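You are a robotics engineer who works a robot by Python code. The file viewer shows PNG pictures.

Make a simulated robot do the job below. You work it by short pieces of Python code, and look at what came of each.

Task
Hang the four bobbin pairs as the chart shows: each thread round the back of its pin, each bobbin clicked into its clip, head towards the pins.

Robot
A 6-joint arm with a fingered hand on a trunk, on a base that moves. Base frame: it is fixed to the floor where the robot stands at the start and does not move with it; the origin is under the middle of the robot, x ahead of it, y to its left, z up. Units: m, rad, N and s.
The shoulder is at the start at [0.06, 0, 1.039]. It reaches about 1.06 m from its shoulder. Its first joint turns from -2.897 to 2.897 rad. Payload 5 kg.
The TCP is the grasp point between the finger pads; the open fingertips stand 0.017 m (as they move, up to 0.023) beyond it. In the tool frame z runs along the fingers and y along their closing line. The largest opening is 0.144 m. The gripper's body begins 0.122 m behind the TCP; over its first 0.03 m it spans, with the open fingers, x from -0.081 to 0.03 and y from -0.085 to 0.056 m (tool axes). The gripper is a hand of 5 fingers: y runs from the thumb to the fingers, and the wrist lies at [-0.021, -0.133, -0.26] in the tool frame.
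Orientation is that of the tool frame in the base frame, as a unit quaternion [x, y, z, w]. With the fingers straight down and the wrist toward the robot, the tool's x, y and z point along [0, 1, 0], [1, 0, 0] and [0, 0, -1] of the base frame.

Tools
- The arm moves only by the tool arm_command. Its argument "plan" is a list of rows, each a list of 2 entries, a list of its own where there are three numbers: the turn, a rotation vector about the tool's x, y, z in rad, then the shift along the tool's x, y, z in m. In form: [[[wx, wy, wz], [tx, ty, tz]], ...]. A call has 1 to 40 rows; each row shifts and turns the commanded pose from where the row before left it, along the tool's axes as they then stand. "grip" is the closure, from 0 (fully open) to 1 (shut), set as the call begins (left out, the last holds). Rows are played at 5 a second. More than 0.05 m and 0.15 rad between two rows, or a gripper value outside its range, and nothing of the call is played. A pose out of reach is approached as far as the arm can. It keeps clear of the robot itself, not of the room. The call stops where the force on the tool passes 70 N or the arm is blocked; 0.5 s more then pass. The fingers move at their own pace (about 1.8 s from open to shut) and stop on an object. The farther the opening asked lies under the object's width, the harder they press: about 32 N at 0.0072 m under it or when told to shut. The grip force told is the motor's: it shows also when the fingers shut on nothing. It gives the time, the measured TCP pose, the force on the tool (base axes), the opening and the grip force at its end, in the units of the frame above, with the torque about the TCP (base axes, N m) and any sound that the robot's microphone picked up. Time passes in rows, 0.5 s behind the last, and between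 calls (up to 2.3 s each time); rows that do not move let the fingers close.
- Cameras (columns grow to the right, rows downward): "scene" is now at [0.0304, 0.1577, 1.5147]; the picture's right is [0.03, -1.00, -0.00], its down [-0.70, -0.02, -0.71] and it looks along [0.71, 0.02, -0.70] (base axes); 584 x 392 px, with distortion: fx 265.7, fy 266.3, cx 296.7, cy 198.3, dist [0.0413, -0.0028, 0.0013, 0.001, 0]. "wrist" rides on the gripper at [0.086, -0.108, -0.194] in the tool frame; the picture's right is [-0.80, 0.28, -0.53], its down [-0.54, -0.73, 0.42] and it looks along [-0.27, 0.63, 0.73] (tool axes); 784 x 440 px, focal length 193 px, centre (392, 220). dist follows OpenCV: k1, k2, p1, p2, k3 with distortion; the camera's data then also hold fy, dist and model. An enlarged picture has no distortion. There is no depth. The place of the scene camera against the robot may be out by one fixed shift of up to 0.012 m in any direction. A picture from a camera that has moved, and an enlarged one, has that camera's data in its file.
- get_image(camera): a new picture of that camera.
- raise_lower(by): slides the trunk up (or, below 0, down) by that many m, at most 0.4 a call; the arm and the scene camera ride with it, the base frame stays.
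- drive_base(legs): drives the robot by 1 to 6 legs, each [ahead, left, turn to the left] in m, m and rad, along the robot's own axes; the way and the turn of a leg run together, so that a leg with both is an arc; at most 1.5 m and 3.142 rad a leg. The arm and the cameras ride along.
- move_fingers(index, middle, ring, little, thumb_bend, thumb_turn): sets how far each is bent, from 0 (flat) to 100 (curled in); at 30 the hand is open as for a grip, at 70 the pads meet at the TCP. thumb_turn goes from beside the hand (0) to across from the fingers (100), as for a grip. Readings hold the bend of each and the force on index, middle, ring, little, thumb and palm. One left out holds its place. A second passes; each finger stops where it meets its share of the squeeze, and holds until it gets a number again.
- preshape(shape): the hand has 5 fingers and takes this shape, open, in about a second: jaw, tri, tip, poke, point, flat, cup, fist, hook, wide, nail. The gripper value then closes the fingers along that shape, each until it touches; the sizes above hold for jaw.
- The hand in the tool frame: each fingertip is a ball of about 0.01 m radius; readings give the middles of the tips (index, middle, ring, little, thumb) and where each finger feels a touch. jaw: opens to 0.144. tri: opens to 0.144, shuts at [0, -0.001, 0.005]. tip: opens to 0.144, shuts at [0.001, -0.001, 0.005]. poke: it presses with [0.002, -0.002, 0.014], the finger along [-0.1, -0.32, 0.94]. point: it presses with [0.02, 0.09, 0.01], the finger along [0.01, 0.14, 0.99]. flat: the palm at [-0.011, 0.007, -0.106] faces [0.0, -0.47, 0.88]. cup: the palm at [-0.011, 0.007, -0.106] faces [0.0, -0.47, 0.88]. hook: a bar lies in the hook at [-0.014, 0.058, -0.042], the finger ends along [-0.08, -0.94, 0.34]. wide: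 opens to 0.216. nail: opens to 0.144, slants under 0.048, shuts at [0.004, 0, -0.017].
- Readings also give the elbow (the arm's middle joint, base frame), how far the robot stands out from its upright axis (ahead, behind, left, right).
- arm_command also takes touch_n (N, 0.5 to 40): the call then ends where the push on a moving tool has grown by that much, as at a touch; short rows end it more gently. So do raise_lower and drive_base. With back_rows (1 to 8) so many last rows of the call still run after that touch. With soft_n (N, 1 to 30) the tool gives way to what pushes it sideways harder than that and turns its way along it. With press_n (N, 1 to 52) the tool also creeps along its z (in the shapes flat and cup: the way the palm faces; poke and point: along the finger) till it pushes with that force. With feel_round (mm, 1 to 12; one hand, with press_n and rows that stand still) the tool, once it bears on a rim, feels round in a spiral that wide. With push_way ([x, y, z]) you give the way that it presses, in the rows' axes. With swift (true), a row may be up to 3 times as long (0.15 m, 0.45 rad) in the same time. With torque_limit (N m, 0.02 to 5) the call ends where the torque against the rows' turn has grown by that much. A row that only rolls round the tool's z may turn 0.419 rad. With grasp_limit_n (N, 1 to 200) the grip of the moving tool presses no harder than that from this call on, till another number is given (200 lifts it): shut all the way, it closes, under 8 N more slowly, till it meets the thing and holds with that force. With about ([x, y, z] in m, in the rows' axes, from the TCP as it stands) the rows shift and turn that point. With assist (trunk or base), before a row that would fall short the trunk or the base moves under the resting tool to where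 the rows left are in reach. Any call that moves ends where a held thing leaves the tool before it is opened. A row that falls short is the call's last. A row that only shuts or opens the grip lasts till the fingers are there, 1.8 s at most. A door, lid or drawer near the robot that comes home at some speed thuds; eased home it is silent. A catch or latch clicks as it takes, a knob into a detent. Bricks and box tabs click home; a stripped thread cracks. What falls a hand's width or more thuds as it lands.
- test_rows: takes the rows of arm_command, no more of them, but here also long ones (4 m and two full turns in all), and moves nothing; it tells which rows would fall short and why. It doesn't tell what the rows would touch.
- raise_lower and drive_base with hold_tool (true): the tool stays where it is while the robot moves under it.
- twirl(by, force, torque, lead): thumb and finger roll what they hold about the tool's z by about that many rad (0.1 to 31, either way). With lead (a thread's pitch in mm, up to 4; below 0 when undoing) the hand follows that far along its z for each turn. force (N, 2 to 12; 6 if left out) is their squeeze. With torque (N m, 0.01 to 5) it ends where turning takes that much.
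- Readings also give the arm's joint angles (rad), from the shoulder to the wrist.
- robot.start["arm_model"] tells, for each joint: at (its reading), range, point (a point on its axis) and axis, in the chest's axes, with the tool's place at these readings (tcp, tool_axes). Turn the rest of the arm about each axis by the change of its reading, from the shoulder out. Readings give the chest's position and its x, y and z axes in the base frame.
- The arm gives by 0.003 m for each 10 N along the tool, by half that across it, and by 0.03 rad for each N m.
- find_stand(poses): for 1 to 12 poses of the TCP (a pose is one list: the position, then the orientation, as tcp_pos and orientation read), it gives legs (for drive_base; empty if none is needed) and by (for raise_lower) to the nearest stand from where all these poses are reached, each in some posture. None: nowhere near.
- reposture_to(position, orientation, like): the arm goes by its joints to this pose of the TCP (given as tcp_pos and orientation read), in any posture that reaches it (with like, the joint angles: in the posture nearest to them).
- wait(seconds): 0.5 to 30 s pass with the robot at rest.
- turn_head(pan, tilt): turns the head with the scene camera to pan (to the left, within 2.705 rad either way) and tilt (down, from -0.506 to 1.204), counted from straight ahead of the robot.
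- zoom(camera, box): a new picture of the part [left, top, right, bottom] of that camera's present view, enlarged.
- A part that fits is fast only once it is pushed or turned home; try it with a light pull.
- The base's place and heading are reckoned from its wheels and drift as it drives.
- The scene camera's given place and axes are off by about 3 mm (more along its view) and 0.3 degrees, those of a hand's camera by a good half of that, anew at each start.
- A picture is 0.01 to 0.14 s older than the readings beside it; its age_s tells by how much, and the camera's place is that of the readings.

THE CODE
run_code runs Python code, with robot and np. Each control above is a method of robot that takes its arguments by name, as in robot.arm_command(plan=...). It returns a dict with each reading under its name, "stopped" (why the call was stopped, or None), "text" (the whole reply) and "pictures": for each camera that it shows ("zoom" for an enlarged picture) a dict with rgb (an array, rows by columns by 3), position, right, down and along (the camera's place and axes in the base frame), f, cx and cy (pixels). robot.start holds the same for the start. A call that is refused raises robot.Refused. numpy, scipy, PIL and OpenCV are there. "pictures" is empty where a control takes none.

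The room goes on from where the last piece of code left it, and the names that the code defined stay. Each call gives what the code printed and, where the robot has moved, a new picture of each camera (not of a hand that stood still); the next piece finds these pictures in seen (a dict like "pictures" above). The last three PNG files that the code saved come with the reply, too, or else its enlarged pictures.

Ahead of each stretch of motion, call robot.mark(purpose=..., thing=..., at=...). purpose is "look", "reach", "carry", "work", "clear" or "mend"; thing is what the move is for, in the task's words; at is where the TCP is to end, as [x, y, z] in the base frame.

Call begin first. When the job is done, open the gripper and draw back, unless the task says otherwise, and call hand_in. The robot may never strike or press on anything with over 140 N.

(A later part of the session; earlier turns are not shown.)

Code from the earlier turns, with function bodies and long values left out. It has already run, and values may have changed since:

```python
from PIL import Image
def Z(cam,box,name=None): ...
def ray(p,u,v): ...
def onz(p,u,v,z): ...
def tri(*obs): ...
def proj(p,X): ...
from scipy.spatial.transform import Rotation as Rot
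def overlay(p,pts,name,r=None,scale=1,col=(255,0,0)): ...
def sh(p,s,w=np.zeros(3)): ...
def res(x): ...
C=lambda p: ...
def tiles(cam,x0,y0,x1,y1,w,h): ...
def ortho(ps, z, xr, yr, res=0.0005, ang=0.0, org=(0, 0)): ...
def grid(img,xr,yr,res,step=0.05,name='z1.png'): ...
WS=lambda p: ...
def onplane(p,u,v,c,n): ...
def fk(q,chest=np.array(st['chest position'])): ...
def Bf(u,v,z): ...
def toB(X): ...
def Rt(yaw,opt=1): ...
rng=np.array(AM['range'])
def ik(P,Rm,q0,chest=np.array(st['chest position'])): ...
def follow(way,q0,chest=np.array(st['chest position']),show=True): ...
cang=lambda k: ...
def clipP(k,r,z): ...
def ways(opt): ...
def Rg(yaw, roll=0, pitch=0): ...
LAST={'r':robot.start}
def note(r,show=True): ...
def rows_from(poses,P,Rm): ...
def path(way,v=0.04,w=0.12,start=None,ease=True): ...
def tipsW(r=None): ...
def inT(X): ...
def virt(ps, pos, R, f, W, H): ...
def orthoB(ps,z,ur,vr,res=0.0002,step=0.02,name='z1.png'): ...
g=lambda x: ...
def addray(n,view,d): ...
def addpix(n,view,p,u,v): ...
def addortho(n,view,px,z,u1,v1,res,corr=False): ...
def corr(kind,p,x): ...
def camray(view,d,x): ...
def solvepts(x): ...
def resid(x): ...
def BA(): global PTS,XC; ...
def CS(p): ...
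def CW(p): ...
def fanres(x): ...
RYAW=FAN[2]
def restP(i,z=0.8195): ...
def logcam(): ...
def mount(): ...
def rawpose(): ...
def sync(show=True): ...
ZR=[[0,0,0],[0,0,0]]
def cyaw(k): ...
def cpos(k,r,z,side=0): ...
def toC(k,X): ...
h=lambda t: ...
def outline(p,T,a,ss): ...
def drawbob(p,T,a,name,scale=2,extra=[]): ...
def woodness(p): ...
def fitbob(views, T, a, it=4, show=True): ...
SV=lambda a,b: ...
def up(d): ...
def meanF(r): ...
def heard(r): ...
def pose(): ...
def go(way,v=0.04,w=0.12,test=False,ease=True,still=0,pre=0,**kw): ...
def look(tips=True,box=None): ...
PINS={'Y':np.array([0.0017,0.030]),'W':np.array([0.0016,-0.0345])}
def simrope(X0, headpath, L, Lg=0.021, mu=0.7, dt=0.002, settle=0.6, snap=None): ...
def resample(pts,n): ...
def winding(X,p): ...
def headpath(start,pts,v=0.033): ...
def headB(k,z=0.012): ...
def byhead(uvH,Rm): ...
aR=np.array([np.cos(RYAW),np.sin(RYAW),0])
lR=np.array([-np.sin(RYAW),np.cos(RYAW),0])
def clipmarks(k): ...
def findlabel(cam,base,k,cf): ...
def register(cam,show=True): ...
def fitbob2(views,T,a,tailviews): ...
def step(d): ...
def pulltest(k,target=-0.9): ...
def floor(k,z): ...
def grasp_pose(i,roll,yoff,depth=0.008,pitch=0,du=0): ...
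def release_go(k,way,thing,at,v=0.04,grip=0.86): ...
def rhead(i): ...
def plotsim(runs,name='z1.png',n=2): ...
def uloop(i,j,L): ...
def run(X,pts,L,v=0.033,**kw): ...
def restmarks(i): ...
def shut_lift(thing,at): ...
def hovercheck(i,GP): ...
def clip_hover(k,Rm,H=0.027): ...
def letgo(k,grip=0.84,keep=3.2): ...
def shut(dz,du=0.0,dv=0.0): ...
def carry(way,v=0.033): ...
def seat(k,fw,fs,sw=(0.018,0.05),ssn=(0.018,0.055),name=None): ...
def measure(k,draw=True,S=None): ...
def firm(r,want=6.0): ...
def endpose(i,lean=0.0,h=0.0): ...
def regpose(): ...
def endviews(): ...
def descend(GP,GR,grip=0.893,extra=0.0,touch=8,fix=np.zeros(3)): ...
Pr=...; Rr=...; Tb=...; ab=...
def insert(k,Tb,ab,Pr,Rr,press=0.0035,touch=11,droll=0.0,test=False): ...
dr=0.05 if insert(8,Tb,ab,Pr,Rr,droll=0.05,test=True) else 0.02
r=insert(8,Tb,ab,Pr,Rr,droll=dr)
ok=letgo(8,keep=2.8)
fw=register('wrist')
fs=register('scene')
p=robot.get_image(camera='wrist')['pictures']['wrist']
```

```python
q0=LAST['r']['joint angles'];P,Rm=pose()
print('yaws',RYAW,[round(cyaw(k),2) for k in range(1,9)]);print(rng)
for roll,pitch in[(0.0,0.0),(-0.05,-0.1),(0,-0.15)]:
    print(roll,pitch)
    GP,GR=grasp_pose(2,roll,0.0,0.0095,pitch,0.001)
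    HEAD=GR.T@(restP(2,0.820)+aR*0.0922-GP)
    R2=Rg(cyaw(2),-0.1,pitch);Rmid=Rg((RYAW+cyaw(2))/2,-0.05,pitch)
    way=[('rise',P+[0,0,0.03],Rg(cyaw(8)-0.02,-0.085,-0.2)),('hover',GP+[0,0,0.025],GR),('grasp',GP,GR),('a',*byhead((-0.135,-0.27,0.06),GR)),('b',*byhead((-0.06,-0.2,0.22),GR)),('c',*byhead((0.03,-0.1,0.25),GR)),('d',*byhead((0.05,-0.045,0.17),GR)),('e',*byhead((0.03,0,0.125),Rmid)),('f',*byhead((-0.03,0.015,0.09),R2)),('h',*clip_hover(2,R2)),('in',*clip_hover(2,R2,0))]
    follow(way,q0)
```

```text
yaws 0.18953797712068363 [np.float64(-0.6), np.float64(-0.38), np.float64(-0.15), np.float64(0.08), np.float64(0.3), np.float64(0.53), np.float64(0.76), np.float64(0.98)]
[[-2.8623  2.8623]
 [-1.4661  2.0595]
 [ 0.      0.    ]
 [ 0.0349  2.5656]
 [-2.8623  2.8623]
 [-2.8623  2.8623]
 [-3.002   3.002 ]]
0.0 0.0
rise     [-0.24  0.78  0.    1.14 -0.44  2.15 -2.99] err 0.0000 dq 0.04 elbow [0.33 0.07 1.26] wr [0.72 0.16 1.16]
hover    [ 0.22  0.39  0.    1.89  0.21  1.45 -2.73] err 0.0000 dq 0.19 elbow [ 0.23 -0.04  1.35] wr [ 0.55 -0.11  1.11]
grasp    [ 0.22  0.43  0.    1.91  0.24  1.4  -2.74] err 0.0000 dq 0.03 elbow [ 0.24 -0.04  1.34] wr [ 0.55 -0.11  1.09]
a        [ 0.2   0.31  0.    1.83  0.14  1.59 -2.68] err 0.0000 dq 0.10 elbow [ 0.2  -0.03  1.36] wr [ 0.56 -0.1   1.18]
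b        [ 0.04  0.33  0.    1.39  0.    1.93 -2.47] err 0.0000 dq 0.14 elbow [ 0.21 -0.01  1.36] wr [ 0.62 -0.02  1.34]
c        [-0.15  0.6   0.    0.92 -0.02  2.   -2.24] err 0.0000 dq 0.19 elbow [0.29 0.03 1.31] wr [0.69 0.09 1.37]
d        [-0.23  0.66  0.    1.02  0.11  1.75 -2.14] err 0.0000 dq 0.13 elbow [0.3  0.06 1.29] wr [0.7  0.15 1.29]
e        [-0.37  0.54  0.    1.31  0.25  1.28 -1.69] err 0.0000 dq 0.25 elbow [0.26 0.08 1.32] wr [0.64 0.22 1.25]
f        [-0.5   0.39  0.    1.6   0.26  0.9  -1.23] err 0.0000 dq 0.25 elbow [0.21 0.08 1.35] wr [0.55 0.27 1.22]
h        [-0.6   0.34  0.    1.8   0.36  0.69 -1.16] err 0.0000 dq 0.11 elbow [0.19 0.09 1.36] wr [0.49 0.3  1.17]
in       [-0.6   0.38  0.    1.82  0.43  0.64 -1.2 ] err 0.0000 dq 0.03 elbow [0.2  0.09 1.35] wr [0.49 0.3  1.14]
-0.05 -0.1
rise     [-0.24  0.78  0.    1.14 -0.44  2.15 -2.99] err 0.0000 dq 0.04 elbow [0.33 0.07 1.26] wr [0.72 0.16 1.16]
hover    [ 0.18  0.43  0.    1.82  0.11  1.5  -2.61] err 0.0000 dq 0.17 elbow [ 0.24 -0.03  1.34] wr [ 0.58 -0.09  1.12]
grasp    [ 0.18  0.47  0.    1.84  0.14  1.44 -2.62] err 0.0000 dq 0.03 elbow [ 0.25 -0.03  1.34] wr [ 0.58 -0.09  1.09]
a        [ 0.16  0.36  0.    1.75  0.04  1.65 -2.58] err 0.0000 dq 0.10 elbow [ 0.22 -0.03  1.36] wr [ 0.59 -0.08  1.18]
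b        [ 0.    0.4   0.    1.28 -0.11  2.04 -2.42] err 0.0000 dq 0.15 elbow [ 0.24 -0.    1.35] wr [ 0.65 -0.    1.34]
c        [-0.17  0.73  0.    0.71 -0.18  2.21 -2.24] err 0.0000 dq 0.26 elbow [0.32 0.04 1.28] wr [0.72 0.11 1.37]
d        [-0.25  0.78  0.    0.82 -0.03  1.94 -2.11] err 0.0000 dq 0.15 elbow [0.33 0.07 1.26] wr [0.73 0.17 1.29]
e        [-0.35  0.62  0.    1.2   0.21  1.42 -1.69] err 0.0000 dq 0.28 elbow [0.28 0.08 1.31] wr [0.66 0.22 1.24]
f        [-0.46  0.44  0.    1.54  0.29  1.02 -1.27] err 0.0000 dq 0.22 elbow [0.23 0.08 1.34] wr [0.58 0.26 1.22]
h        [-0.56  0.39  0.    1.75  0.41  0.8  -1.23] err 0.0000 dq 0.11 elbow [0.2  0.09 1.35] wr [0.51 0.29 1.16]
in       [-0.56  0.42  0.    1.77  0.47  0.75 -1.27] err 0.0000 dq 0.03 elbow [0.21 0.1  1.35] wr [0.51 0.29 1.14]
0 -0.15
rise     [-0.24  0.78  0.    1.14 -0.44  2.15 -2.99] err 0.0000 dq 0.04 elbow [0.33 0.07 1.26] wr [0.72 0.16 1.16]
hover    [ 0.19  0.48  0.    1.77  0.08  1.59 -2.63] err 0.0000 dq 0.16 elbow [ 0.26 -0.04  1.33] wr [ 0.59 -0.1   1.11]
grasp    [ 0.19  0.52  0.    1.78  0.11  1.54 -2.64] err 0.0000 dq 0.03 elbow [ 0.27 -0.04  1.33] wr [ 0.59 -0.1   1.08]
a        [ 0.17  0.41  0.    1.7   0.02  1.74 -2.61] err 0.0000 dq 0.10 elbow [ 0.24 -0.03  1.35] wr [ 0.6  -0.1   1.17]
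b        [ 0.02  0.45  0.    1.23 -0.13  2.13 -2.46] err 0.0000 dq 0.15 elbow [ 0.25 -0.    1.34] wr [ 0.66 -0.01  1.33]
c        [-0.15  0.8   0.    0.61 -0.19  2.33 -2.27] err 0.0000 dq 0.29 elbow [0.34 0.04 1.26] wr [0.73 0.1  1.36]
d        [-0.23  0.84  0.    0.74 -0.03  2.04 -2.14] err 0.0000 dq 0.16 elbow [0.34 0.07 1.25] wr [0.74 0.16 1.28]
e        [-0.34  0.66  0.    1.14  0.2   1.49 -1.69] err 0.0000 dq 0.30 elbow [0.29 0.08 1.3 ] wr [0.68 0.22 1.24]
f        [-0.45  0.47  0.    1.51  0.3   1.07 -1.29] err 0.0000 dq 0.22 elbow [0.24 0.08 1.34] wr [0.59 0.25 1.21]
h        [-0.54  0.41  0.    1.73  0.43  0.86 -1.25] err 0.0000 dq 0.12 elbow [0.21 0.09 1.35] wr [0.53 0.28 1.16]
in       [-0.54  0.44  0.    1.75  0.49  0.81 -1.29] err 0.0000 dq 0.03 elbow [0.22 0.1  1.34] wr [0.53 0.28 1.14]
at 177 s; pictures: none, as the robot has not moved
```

```python
P,Rm=pose()
GP,GR=grasp_pose(2,-0.02,0.0,0.0095,-0.04,0.001)
R1=Rg(cyaw(8)-0.015,-0.095,-0.2);R2=Rg(cyaw(8)-0.08,-0.1,-0.19);R3=Rg(RYAW+0.1,-0.03,-0.06)
way=[(P+[0,0,0.016],R1),(P+[-0.001,-0.003,0.036],R2),(GP+lR*0.014+aR*0.008+[0,0,0.066],R3),(GP+[0,0,0.025],GR)]
follow([('w',a,b) for a,b in way],LAST['r']['joint angles'])
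ps=go(way,v=0.035,test=True)
for p_,r_ in ps: print(toB(p_))
print(LAST['r']['fingertips'])
```

```text
w        [-0.25  0.79  0.    1.16 -0.42  2.09 -2.97] err 0.0000 dq 0.01 elbow [0.33 0.07 1.26] wr [0.71 0.17 1.15]
w        [-0.23  0.74  0.    1.18 -0.39  2.09 -2.92] err 0.0000 dq 0.02 elbow [0.32 0.06 1.27] wr [0.71 0.15 1.17]
w        [ 0.15  0.38  0.    1.78  0.06  1.62 -2.69] err 0.0000 dq 0.19 elbow [ 0.23 -0.03  1.35] wr [ 0.59 -0.08  1.16]
w        [ 0.2   0.4   0.    1.87  0.17  1.47 -2.68] err 0.0000 dq 0.08 elbow [ 0.23 -0.04  1.35] wr [ 0.56 -0.1   1.12]
10 every row is in reach
fingertips at the last pose, as now bent (base frame): [[0.503, 0.036, 0.846], [0.523, 0.015, 0.923], [0.547, 0.014, 0.931], [0.564, 0.017, 0.942], [0.512, -0.008, 0.849]]
[-0.1356 -0.1415  0.8829]
[-0.138  -0.1456  0.9046]
[-0.1482 -0.1594  0.9043]
[-0.1645 -0.18    0.9036]
[-0.1838 -0.2041  0.9023]
[-0.2035 -0.2291  0.9004]
[-0.2214 -0.2529  0.8974]
[-0.2323 -0.2699  0.8846]
[-0.2354 -0.2754  0.8632]
[-0.2364 -0.2775  0.854 ]
[[0.0013, 0.0223, 0.0064], [-0.0122, -0.0049, -0.0718], [-0.035, -0.0107, -0.0795], [-0.0524, -0.0114, -0.0918], [-0.0009, -0.0223, 0.0043]]
at 177 s; pictures: scene, wrist
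```

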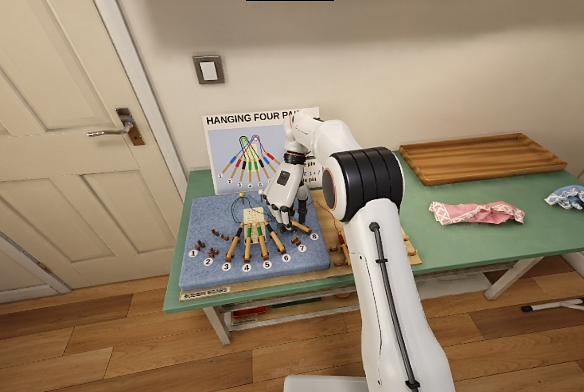

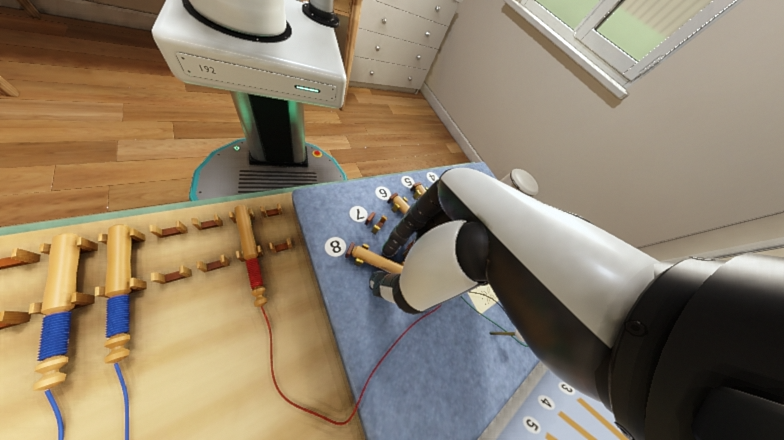

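```python
robot.mark(purpose='reach',thing='second red bobbin',at=GP.tolist())
r=go(way,v=0.03,grip=0.82,touch_n=None) if False else go(way,v=0.03,grip=0.82)
print(r['joint angles'],heard(r))
hovercheck(2,GP)
```

```text
t 180.1 stop None tcp [0.5086 0.016  0.8517] B [-0.2363 -0.2766  0.8517] F [-0.8, -0.1, 0.1] w 0.0245 gf 0.2 ff [0.0, 0.1, 0.0, 0.1, 0.1, 0.0]
    ["joints allow a turn about the tool's z of: [1.396, -0.349]"]
[0.204, 0.405, 0.0, 1.866, 0.169, 1.47, -2.679] []
cam-derived tcp [0.5093 0.0156 0.8512] B [-0.2356 -0.2771  0.8512] diff [ 0.7372 -0.3734 -0.5442] rot [0.     0.0001 0.0012]
error to hover [-0.3274 -0.776   2.5658]
[[0.0009, 0.0233, 0.0059], [-0.0118, -0.0044, -0.0678], [-0.0344, -0.0101, -0.0773], [-0.051, -0.0116, -0.0881], [0.0002, -0.0244, 0.004]]
at 180 s; pictures: scene, wrist, z1.png, z2.png
```

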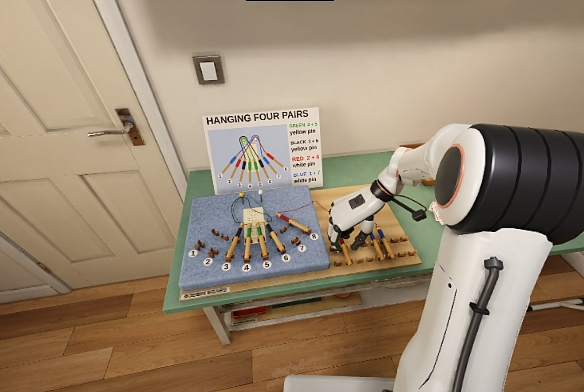

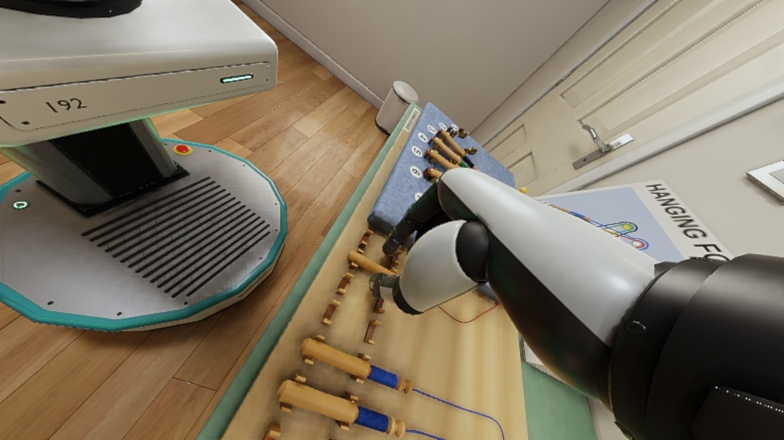

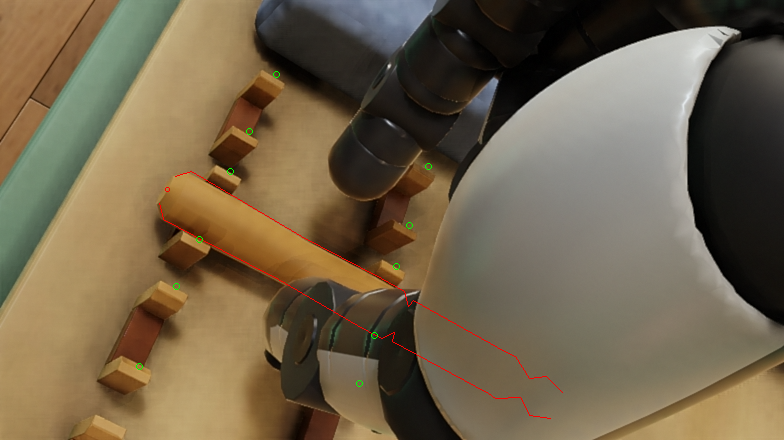

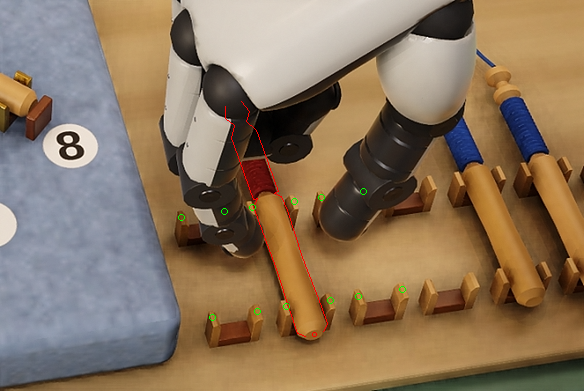

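```python
r=descend(GP,GR,grip=0.875)
Z('scene',[205,178,345,270],'z3.png')
```

```text
t 182.1 stop None tcp [0.5073 0.0148 0.8296] B [-0.2378 -0.2775  0.8296] F [-1.0, 0.0, 0.2] w 0.0183 gf 0.0 ff [0.0, 0.0, 0.1, 0.1, 0.0, 0.0]
    ["joints allow a turn about the tool's z of: [1.571, -0.349]"]
[0.0007, 0.0171, 0.0045] [0.0007, -0.0202, 0.0041]
cam-derived tcp [0.5081 0.0142 0.8291] B [-0.2372 -0.2782  0.8291] diff [ 0.7719 -0.6072 -0.4617] rot [-0.002  -0.0014  0.    ]
error [ 0.9552  0.5409 -0.3754]
at 182 s; pictures: scene, wrist, z1.png, z2.png, z3.png
```

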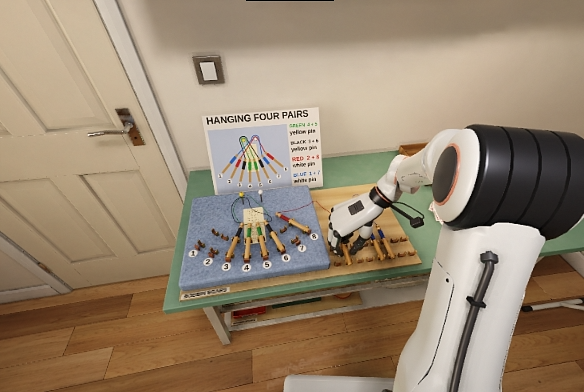

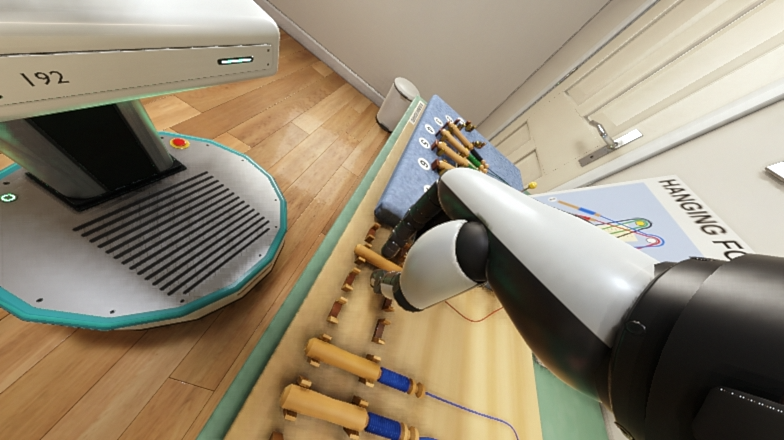

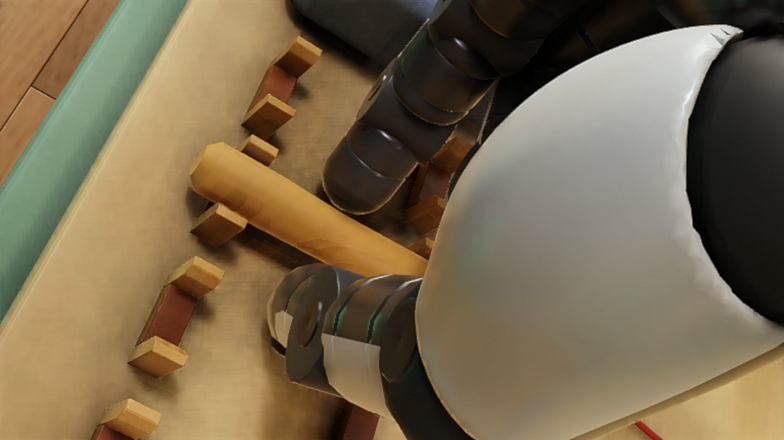

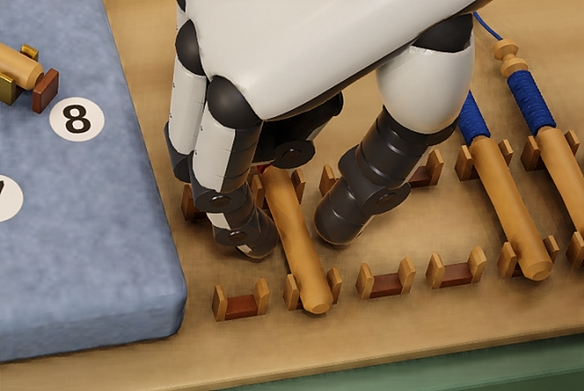

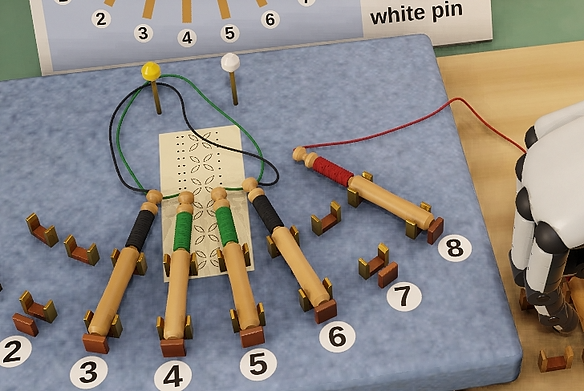

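```python
ok=shut(-0.0002,0.001,0.0003);print(ok)
P,Rm=pose();HEAD=Rm.T@(restP(2,0.820)+aR*0.0922-P);print(HEAD,P[2]-0.82)
p=Z('wrist',[345,215,445,305],'z1.png')
L=0.35
h8=headB(8,0.0125)
X0=resample([h8,(-0.05,-0.12,0.001),(-0.02,-0.18,0.001),(-0.005,-0.212,0.001),(-0.02,-0.245,-0.03),(-0.06,-0.275,-0.039),(-0.11,-0.278,-0.039),rhead(2)],41)
print(X0[1],h8)
X0=simrope(X0[0],[X0[0][-1]],L,mu=0.6,dt=0.001,settle=0.3)[0]
h2=headB(2,0.0125+0.027);print(h2)
ptsA=[(-0.135,-0.27,0.06),(-0.06,-0.20,0.22),(0.03,-0.10,0.25),(0.05,-0.045,0.17)]
ptsB=[(0.03,0.0,0.125),(-0.03,0.015,0.09),(-0.075,0.045,0.06),h2]
a=run(X0,ptsA,L,0.028);b=run(a[0],ptsB,L,0.028);c=run(X0,ptsA+ptsB,L,0.028)
plotsim([(X0,[],[X0[-1]]*2),a,b,c],'z2.png')
```

```text
t 183.8 stop None tcp [0.5083 0.0146 0.8301] B [-0.2369 -0.2779  0.8301] F [0.2, 0.2, 0.3] w 0.0084 gf 11.8 ff [11.4, 0.1, 0.0, 0.0, 10.9, 0.0]
    ['mean force: [-0.19, 0.34, 0.1]', 'touch: [[0.0009, 0.0058, 0.0058], -, -, -, [0.0001, -0.008, 0.0061]]', "joints allow a turn about the tool's z of: [1.571, -0.349]"]
[0.0015, 0.013, 0.0062] [0.0003, -0.0165, 0.0039]
cam-derived tcp [0.5088 0.0162 0.8298] B [-0.2361 -0.2764  0.8298] diff [ 0.5226  1.5725 -0.2875] rot [ 0.0003 -0.0031  0.001 ]
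True
[-0.0913 -0.0003  0.0066] 0.009956257548977665
0.3406661779291129 [-0.071  -0.0768  0.0125]
[-0.0863  0.0529  0.0395]
at 184 s; pictures: scene, wrist, z1.png, z2.png
```

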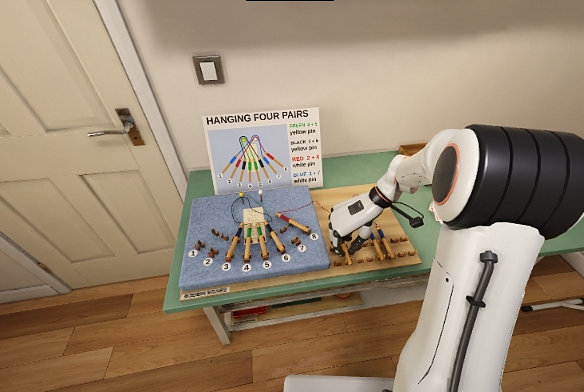

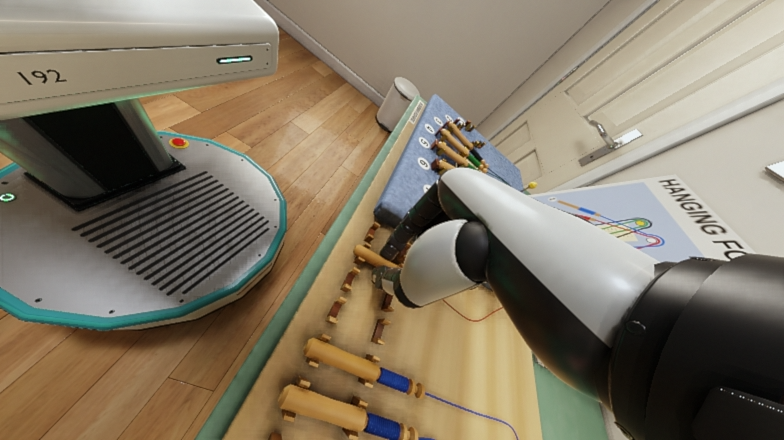

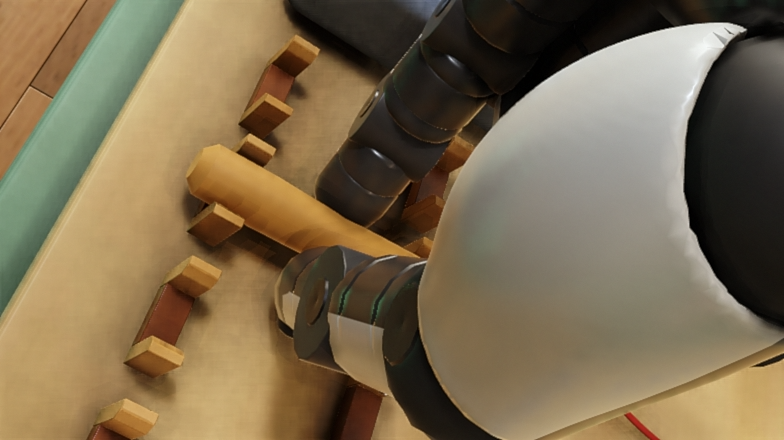

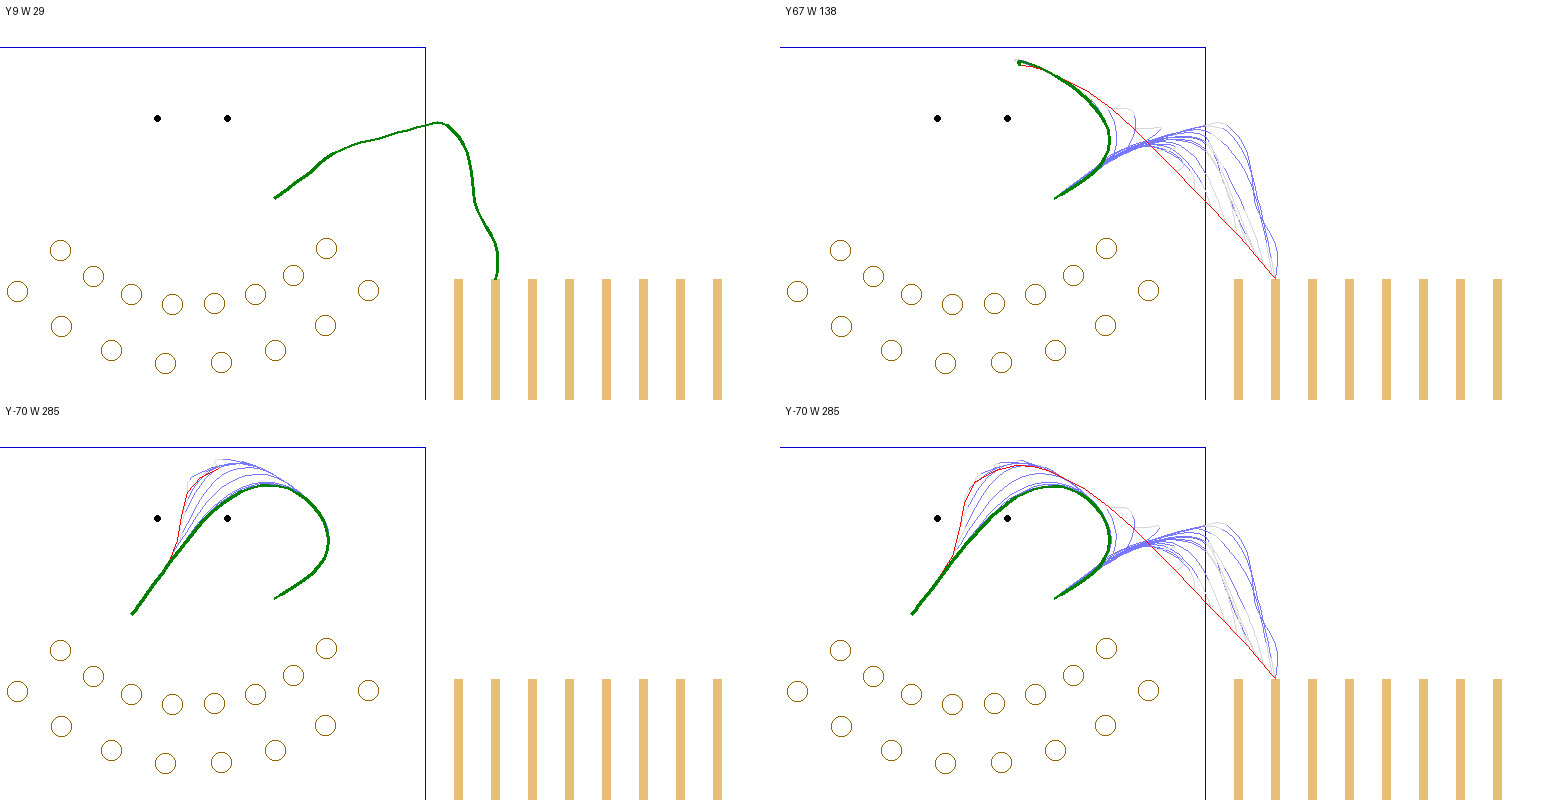

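```python
V=[
 [(-0.135,-0.27,0.06),(-0.06,-0.19,0.23),(0.02,-0.09,0.285),(0.05,-0.04,0.23),(0.055,-0.02,0.17),(0.03,0.0,0.12),(-0.03,0.015,0.085),(-0.075,0.045,0.06),h2],
 [(-0.135,-0.27,0.06),(-0.06,-0.19,0.23),(0.03,-0.08,0.27),(0.058,-0.035,0.2),(0.055,-0.01,0.15),(0.025,0.005,0.11),(-0.03,0.015,0.08),(-0.075,0.045,0.055),h2],
 [(-0.135,-0.27,0.06),(-0.05,-0.19,0.21),(0.04,-0.08,0.25),(0.06,-0.02,0.2),(0.05,0.0,0.14),(0.01,0.005,0.1),(-0.03,0.015,0.08),(-0.075,0.045,0.055),h2],
]
R=[run(X0,p_,L,0.028) for p_ in V]+[run(X0,V[1],0.335,0.028)]
plotsim(R,'z2.png')
for p_ in V: print([round(np.linalg.norm(np.array(q)-h8),3) for q in p_])
```

```text
[np.float64(0.209), np.float64(0.245), np.float64(0.288), np.float64(0.252), np.float64(0.21), np.float64(0.166), np.float64(0.124), np.float64(0.131), np.float64(0.133)]
[np.float64(0.209), np.float64(0.245), np.float64(0.277), np.float64(0.231), np.float64(0.198), np.float64(0.159), np.float64(0.121), np.float64(0.129), np.float64(0.133)]
[np.float64(0.209), np.float64(0.229), np.float64(0.262), np.float64(0.236), np.float64(0.192), np.float64(0.145), np.float64(0.121), np.float64(0.129), np.float64(0.133)]
at 184 s; pictures: z2.png
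```

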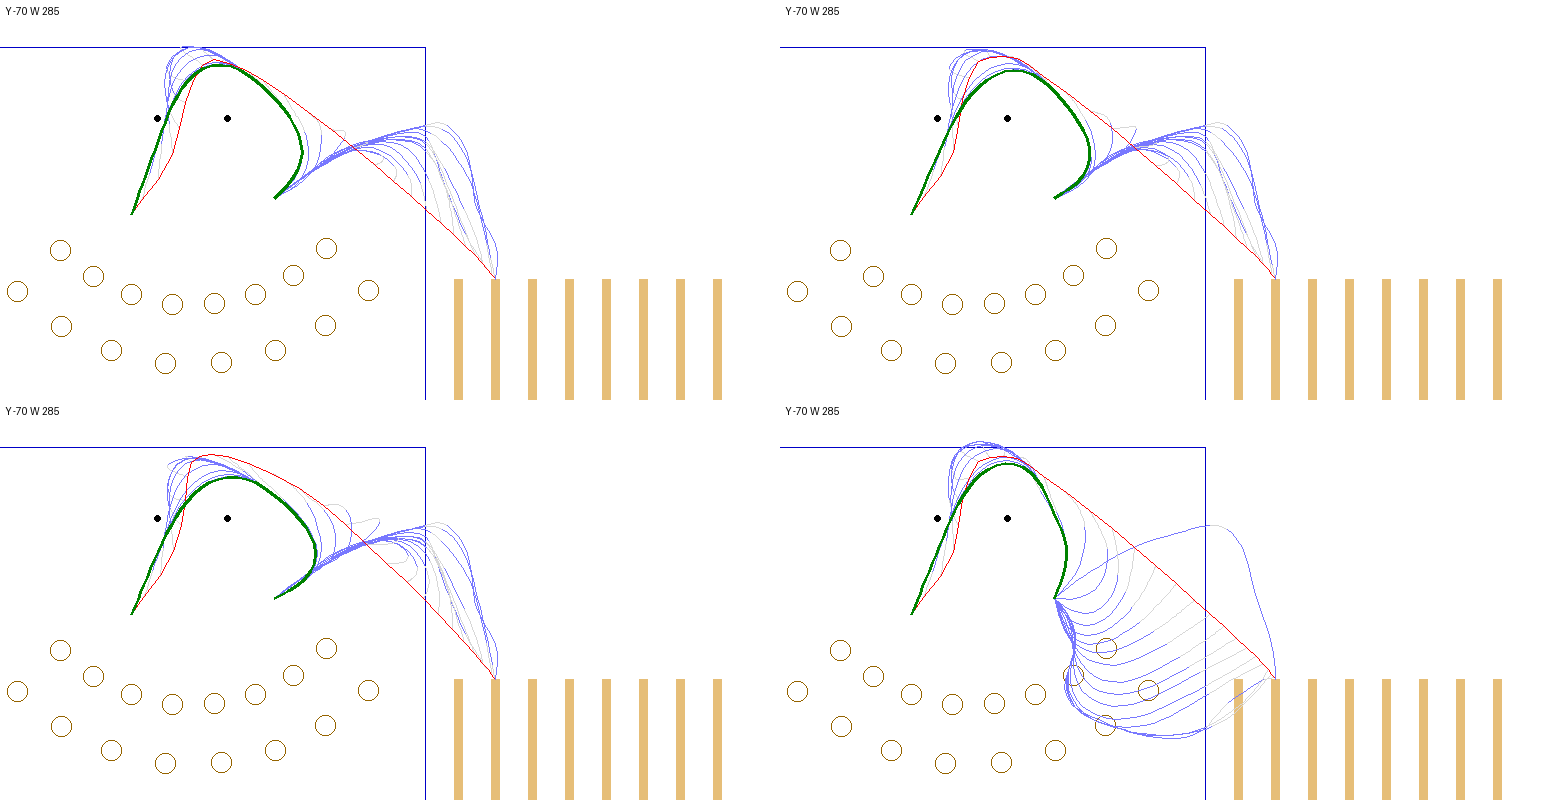

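```python
ptsA=[(-0.135,-0.27,0.06),(-0.055,-0.195,0.215),(0.033,-0.092,0.25),(0.055,-0.038,0.18)]
ptsB=[(0.038,-0.005,0.13),(-0.025,0.012,0.088),(-0.072,0.043,0.058),h2]
a=run(X0,ptsA,L,0.028);b=run(a[0],ptsB,L,0.028);plotsim([a,b],'z3.png')
print(winding(b[0],PINS['W']),winding(b[0],PINS['Y']))
PITCH=-0.04
Ra=Rg(RYAW,-0.02,PITCH);Rb=Rg(RYAW-0.1,-0.03,PITCH);Rc=Rg(RYAW-0.2,-0.05,PITCH);Rd=Rg(RYAW-0.28,-0.06,PITCH)
wayA=[byhead(p_,R_) for p_,R_ in zip(ptsA,[Ra,Rb,Rc,Rd])]
robot.mark(purpose='carry',thing='second red bobbin round the white pin to clip 2',at=clip_hover(2,Rg(cyaw(2),-0.1,PITCH),0)[0].tolist())
r=carry(wayA,0.028);print(r['joint angles'])
sync()
Z('scene',[205,130,345,270],'z1.png');Z('wrist',[250,150,570,440],'z2.png')
```

```text
284.9142363742748 -70.37387669348402
t 189.2 stop None tcp [0.6615 0.3146 1.0357] B [-0.0311 -0.0112  1.0357] F [0.9, -0.8, -0.2] w 0.0075 gf 11.9 ff [10.6, 0.1, 0.1, 0.1, 10.0, 0.0]
    ['touch: [[0.0008, 0.0072, 0.0063], -, -, -, [0.0008, -0.0065, 0.0071]]', "joints allow a turn about the tool's z of: [2.793, -0.524]"]
[-0.302, 0.625, 0.0, 1.038, 0.113, 1.56, -1.73]
cam-derived tcp [0.6609 0.3157 1.0349] B [-0.0315 -0.01    1.0349] diff [-0.6266  1.106  -0.7951] rot [ 0.002  -0.0006 -0.0003]
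at 190 s; pictures: scene, wrist, z3.png, z1.png, z2.png
```

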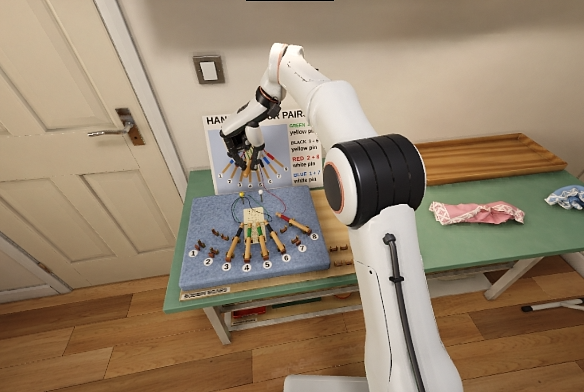

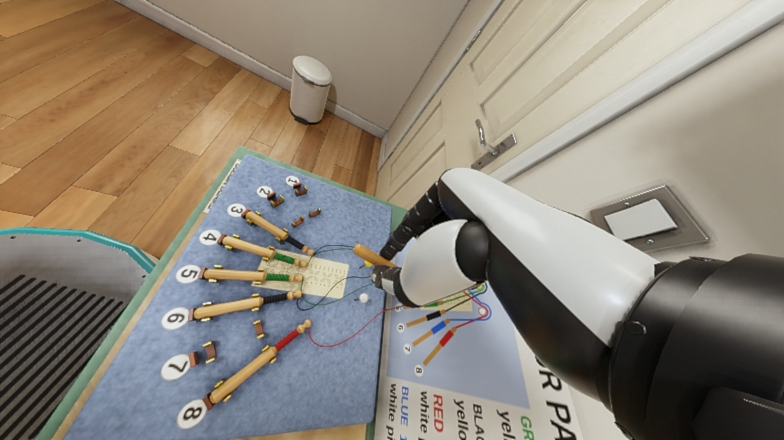

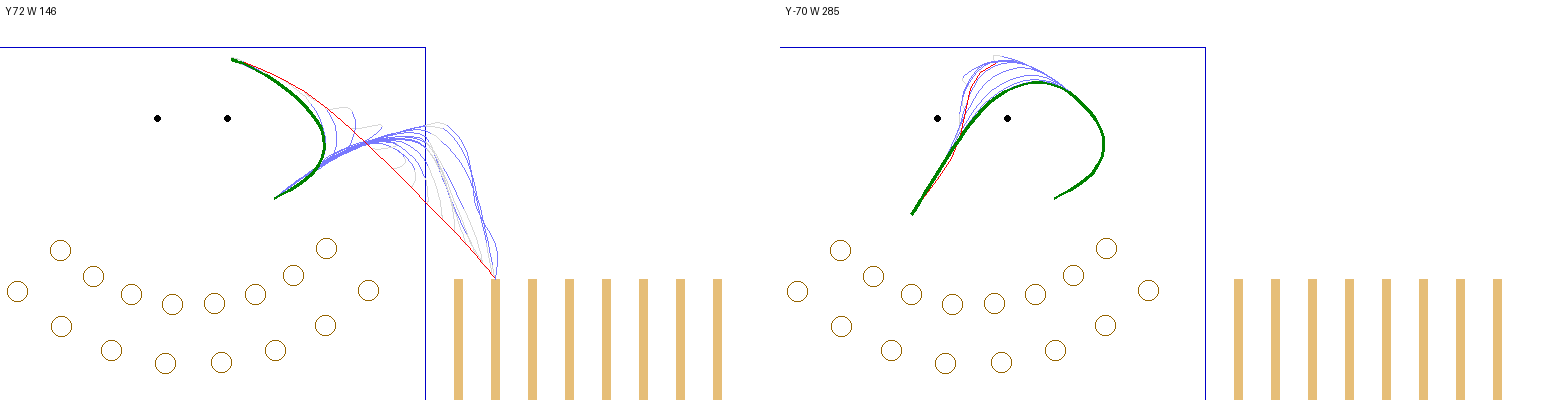

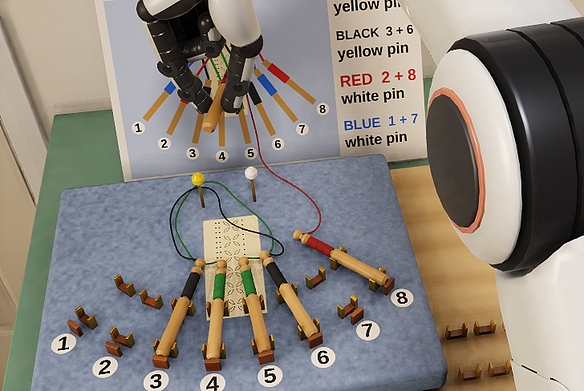

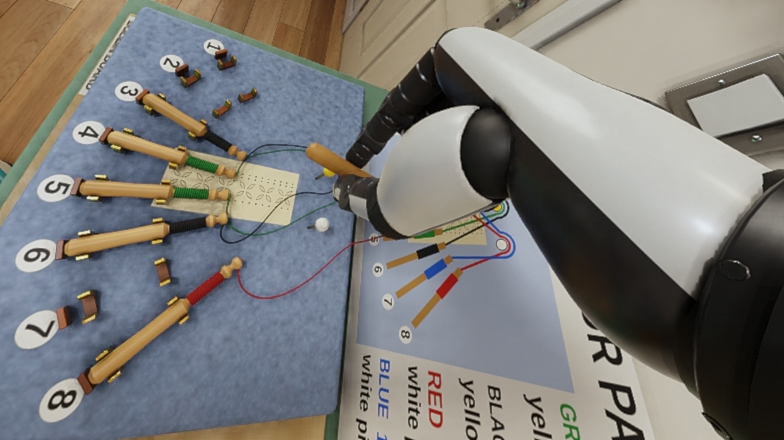

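```python
R2=Rg(cyaw(2),-0.08,PITCH)
wayB=[byhead(ptsB[0],Rg(RYAW-0.36,-0.07,PITCH)),byhead(ptsB[1],Rg(cyaw(2)+0.1,-0.08,PITCH)),byhead(ptsB[2],Rg(cyaw(2)+0.02,-0.08,PITCH)),clip_hover(2,R2)]
r=go(wayB,v=0.026);print(r['joint angles'])
Z('scene',[190,170,330,275],'z3.png')
Tb,ab,Pr,Rr=measure(2)
```

```text
t 192.2 stop None tcp [0.5096 0.4011 0.8972] B [-0.1645  0.1018  0.8972] F [0.4, 0.1, 0.0] w 0.0075 gf 12.1 ff [10.5, 0.0, 0.0, 0.0, 9.9, 0.1]
    ['touch: [[0.001, 0.0069, 0.0069], -, -, -, [0.0011, -0.0074, 0.0077]]', "joints allow a turn about the tool's z of: [0.175, -1.571]"]
[-0.574, 0.346, 0.0, 1.805, 0.428, 0.726, -1.227]
cam-derived tcp [0.51   0.4002 0.8977] B [-0.1642  0.1008  0.8977] diff [ 0.4261 -0.9137  0.4658] rot [-0.0019  0.001   0.0008]
wrist labels [1, 2, 3, 4, 5] shift mm [1.0724 3.3565 1.183 ] rot [ 0.0008 -0.0004 -0.0012] max res mm 0.12
scene labels [1, 2, 3, 4, 5, 6, 7, 8] shift mm [ 0.6235  0.3942 -0.0491] rot [ 0.0002  0.0007 -0.0008] max res mm 0.12
fit n 53 median res mm 0.08563242991159786
tail shift -0.0016
tcp [0.1955 0.0027 0.8989] tail in tool [ 0.0412 -0.0002  0.01  ] axis in tool [-0.9999 -0.0073 -0.0132]
tail [0.2372 0.0019 0.8907] rear [0.2252 0.0018 0.8904] front [0.1712 0.0011 0.8888]
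at 192 s; pictures: scene, wrist, z3.png, z1.png, z2.png
```

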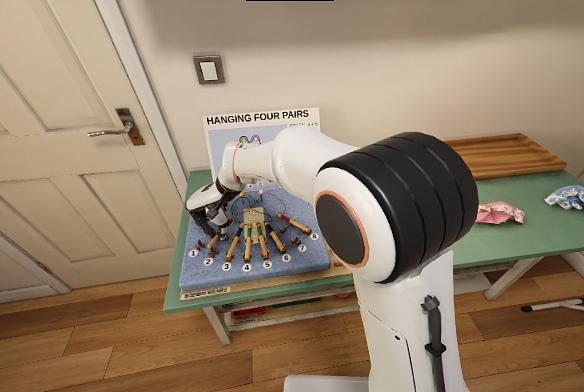

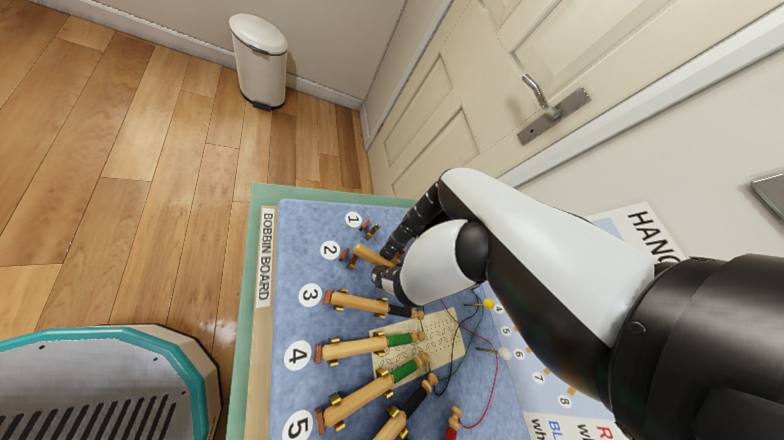

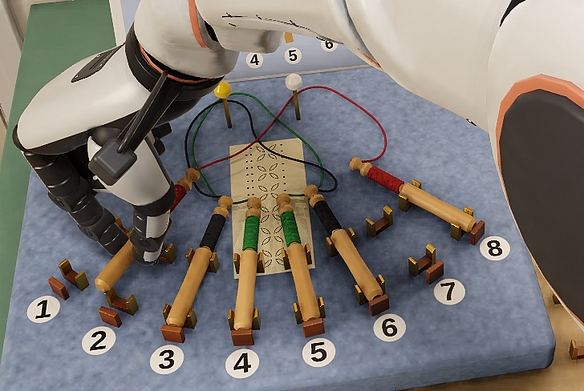

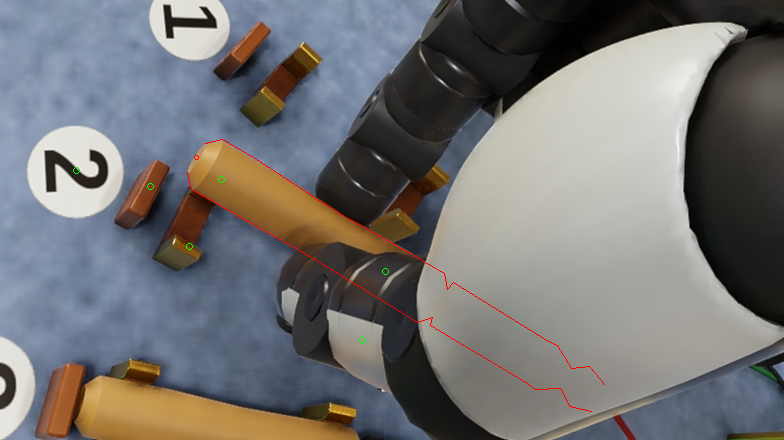

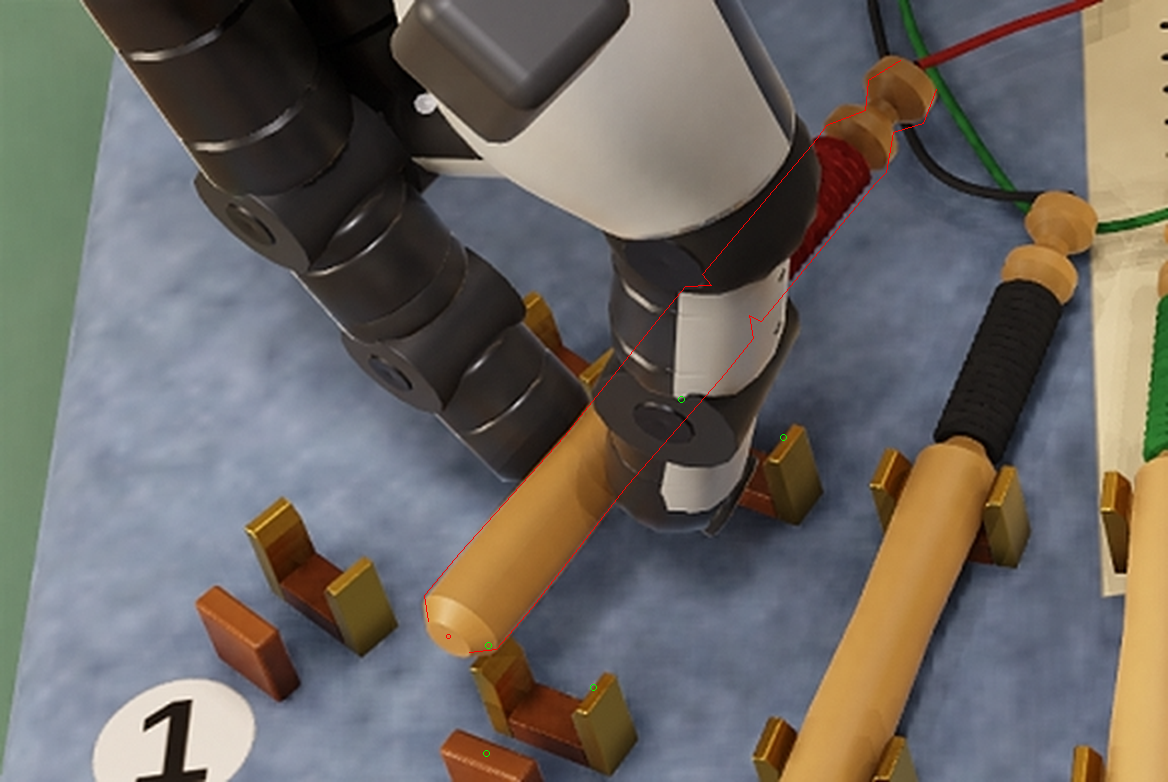

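```python
r=insert(2,Tb,ab,Pr,Rr,press=0.0035)
print(meanF(r),heard(r))
```

```text
correction mm [  0.5216  -1.6501 -29.6055] turn [-0.0103 -0.0261  0.0124]
t 194.9 stop None tcp [0.5102 0.3994 0.8681] B [-0.1642  0.1     0.8681] F [-1.2, -2.4, 9.1] w 0.0075 gf 11.8 ff [11.3, 0.1, 0.0, 0.1, 14.4, 0.0]
    ['mean force: [-0.36, -2.34, 8.2]', 'touch: [[0.0014, 0.0058, 0.0075], -, -, -, [0.0007, -0.0067, 0.0061]]', "joints allow a turn about the tool's z of: [0.175, -1.571]", 'heard: snap']
[-0.586, 0.374, 0.0, 1.841, 0.482, 0.632, -1.264]
cam-derived tcp [0.5112 0.4006 0.8681] B [-0.163   0.101   0.8681] diff [ 0.9931  1.2103 -0.0181] rot [ 0.001   0.0007 -0.0008]
[-0.36 -2.34  8.2 ] ['heard: snap']
at 195 s; pictures: scene, wrist, z1.png, z2.png
```

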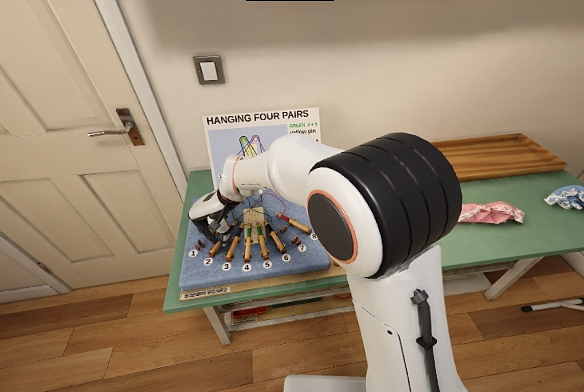

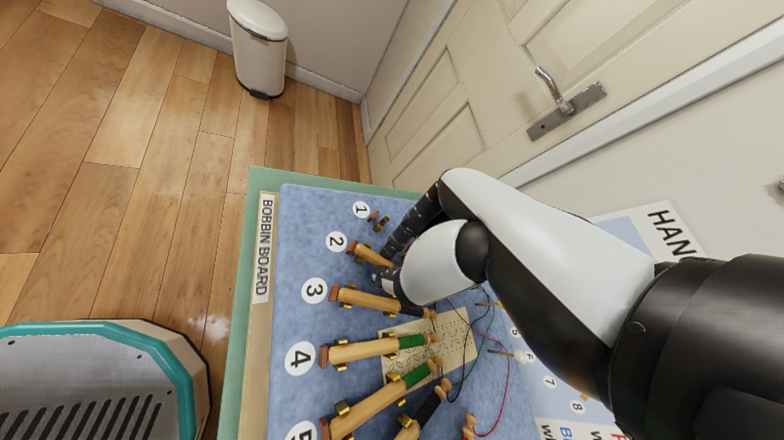

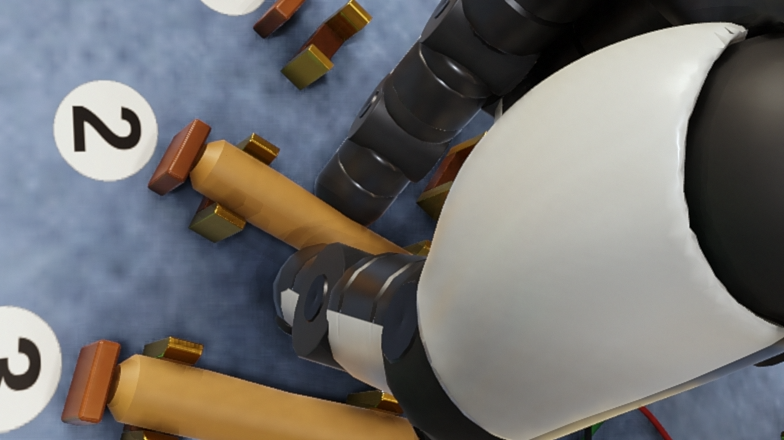

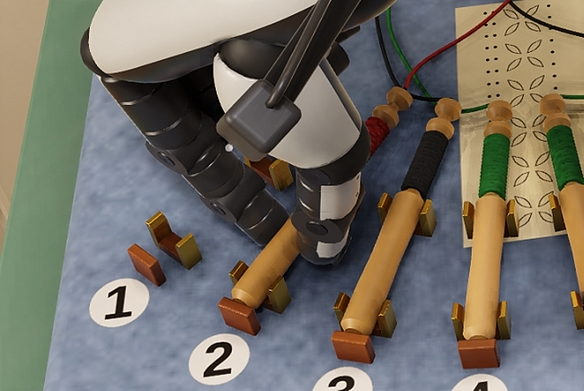

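```python
ok=letgo(2,0.84,keep=3.6);print(ok)
Pq,Rq,fw=regpose();fs=register('scene')
seat(2,fw,fs,sw=(0.018,0.034),ssn=(0.016,0.028),name='z2.png')
```

```text
t 195.4 stop None tcp [0.5105 0.3995 0.8682] B [-0.1639  0.1001  0.8682] F [-2.9, -2.4, 7.0] w 0.0072 gf 11.9 ff [11.0, 0.0, 0.0, 0.0, 14.7, 0.1]
    ['touch: [[0.0006, 0.005, 0.0074], -, -, -, [0.0012, -0.0071, 0.0062]]', "joints allow a turn about the tool's z of: [0.175, -1.571]"]
t 197.8 stop None tcp [0.5104 0.3992 0.8686] B [-0.164   0.0998  0.8686] F [0.1, 0.7, -1.1] w 0.025 gf 0.0 ff [0.0, 0.1, 0.0, 0.1, 0.0, 0.0]
    ['mean force: [-0.17, -0.25, 0.72]', "joints allow a turn about the tool's z of: [0.175, -1.571]"]
[0.0004, 0.0212, 0.0053] [0.0006, -0.0232, 0.0039]
True
wrist labels [1, 2, 3, 4] shift mm [0.0995 2.9839 0.8185] rot [ 0.0008  0.0002 -0.0002] max res mm 0.09
registered tcp B [-0.163   0.1027  0.8699] raw [-0.164   0.0998  0.8686]
scene labels [1, 2, 3, 4, 5, 6, 7, 8] shift mm [ 0.5736  0.4972 -0.0519] rot [ 0.0001  0.0006 -0.0008] max res mm 0.12
fit n 30 median res mm 0.04903045592698957
2 rear [ 0.2242 -0.0011  0.8629] front [0.1704 0.0004 0.8592]
at 198 s; pictures: scene, wrist, z1.png, z2.png
```

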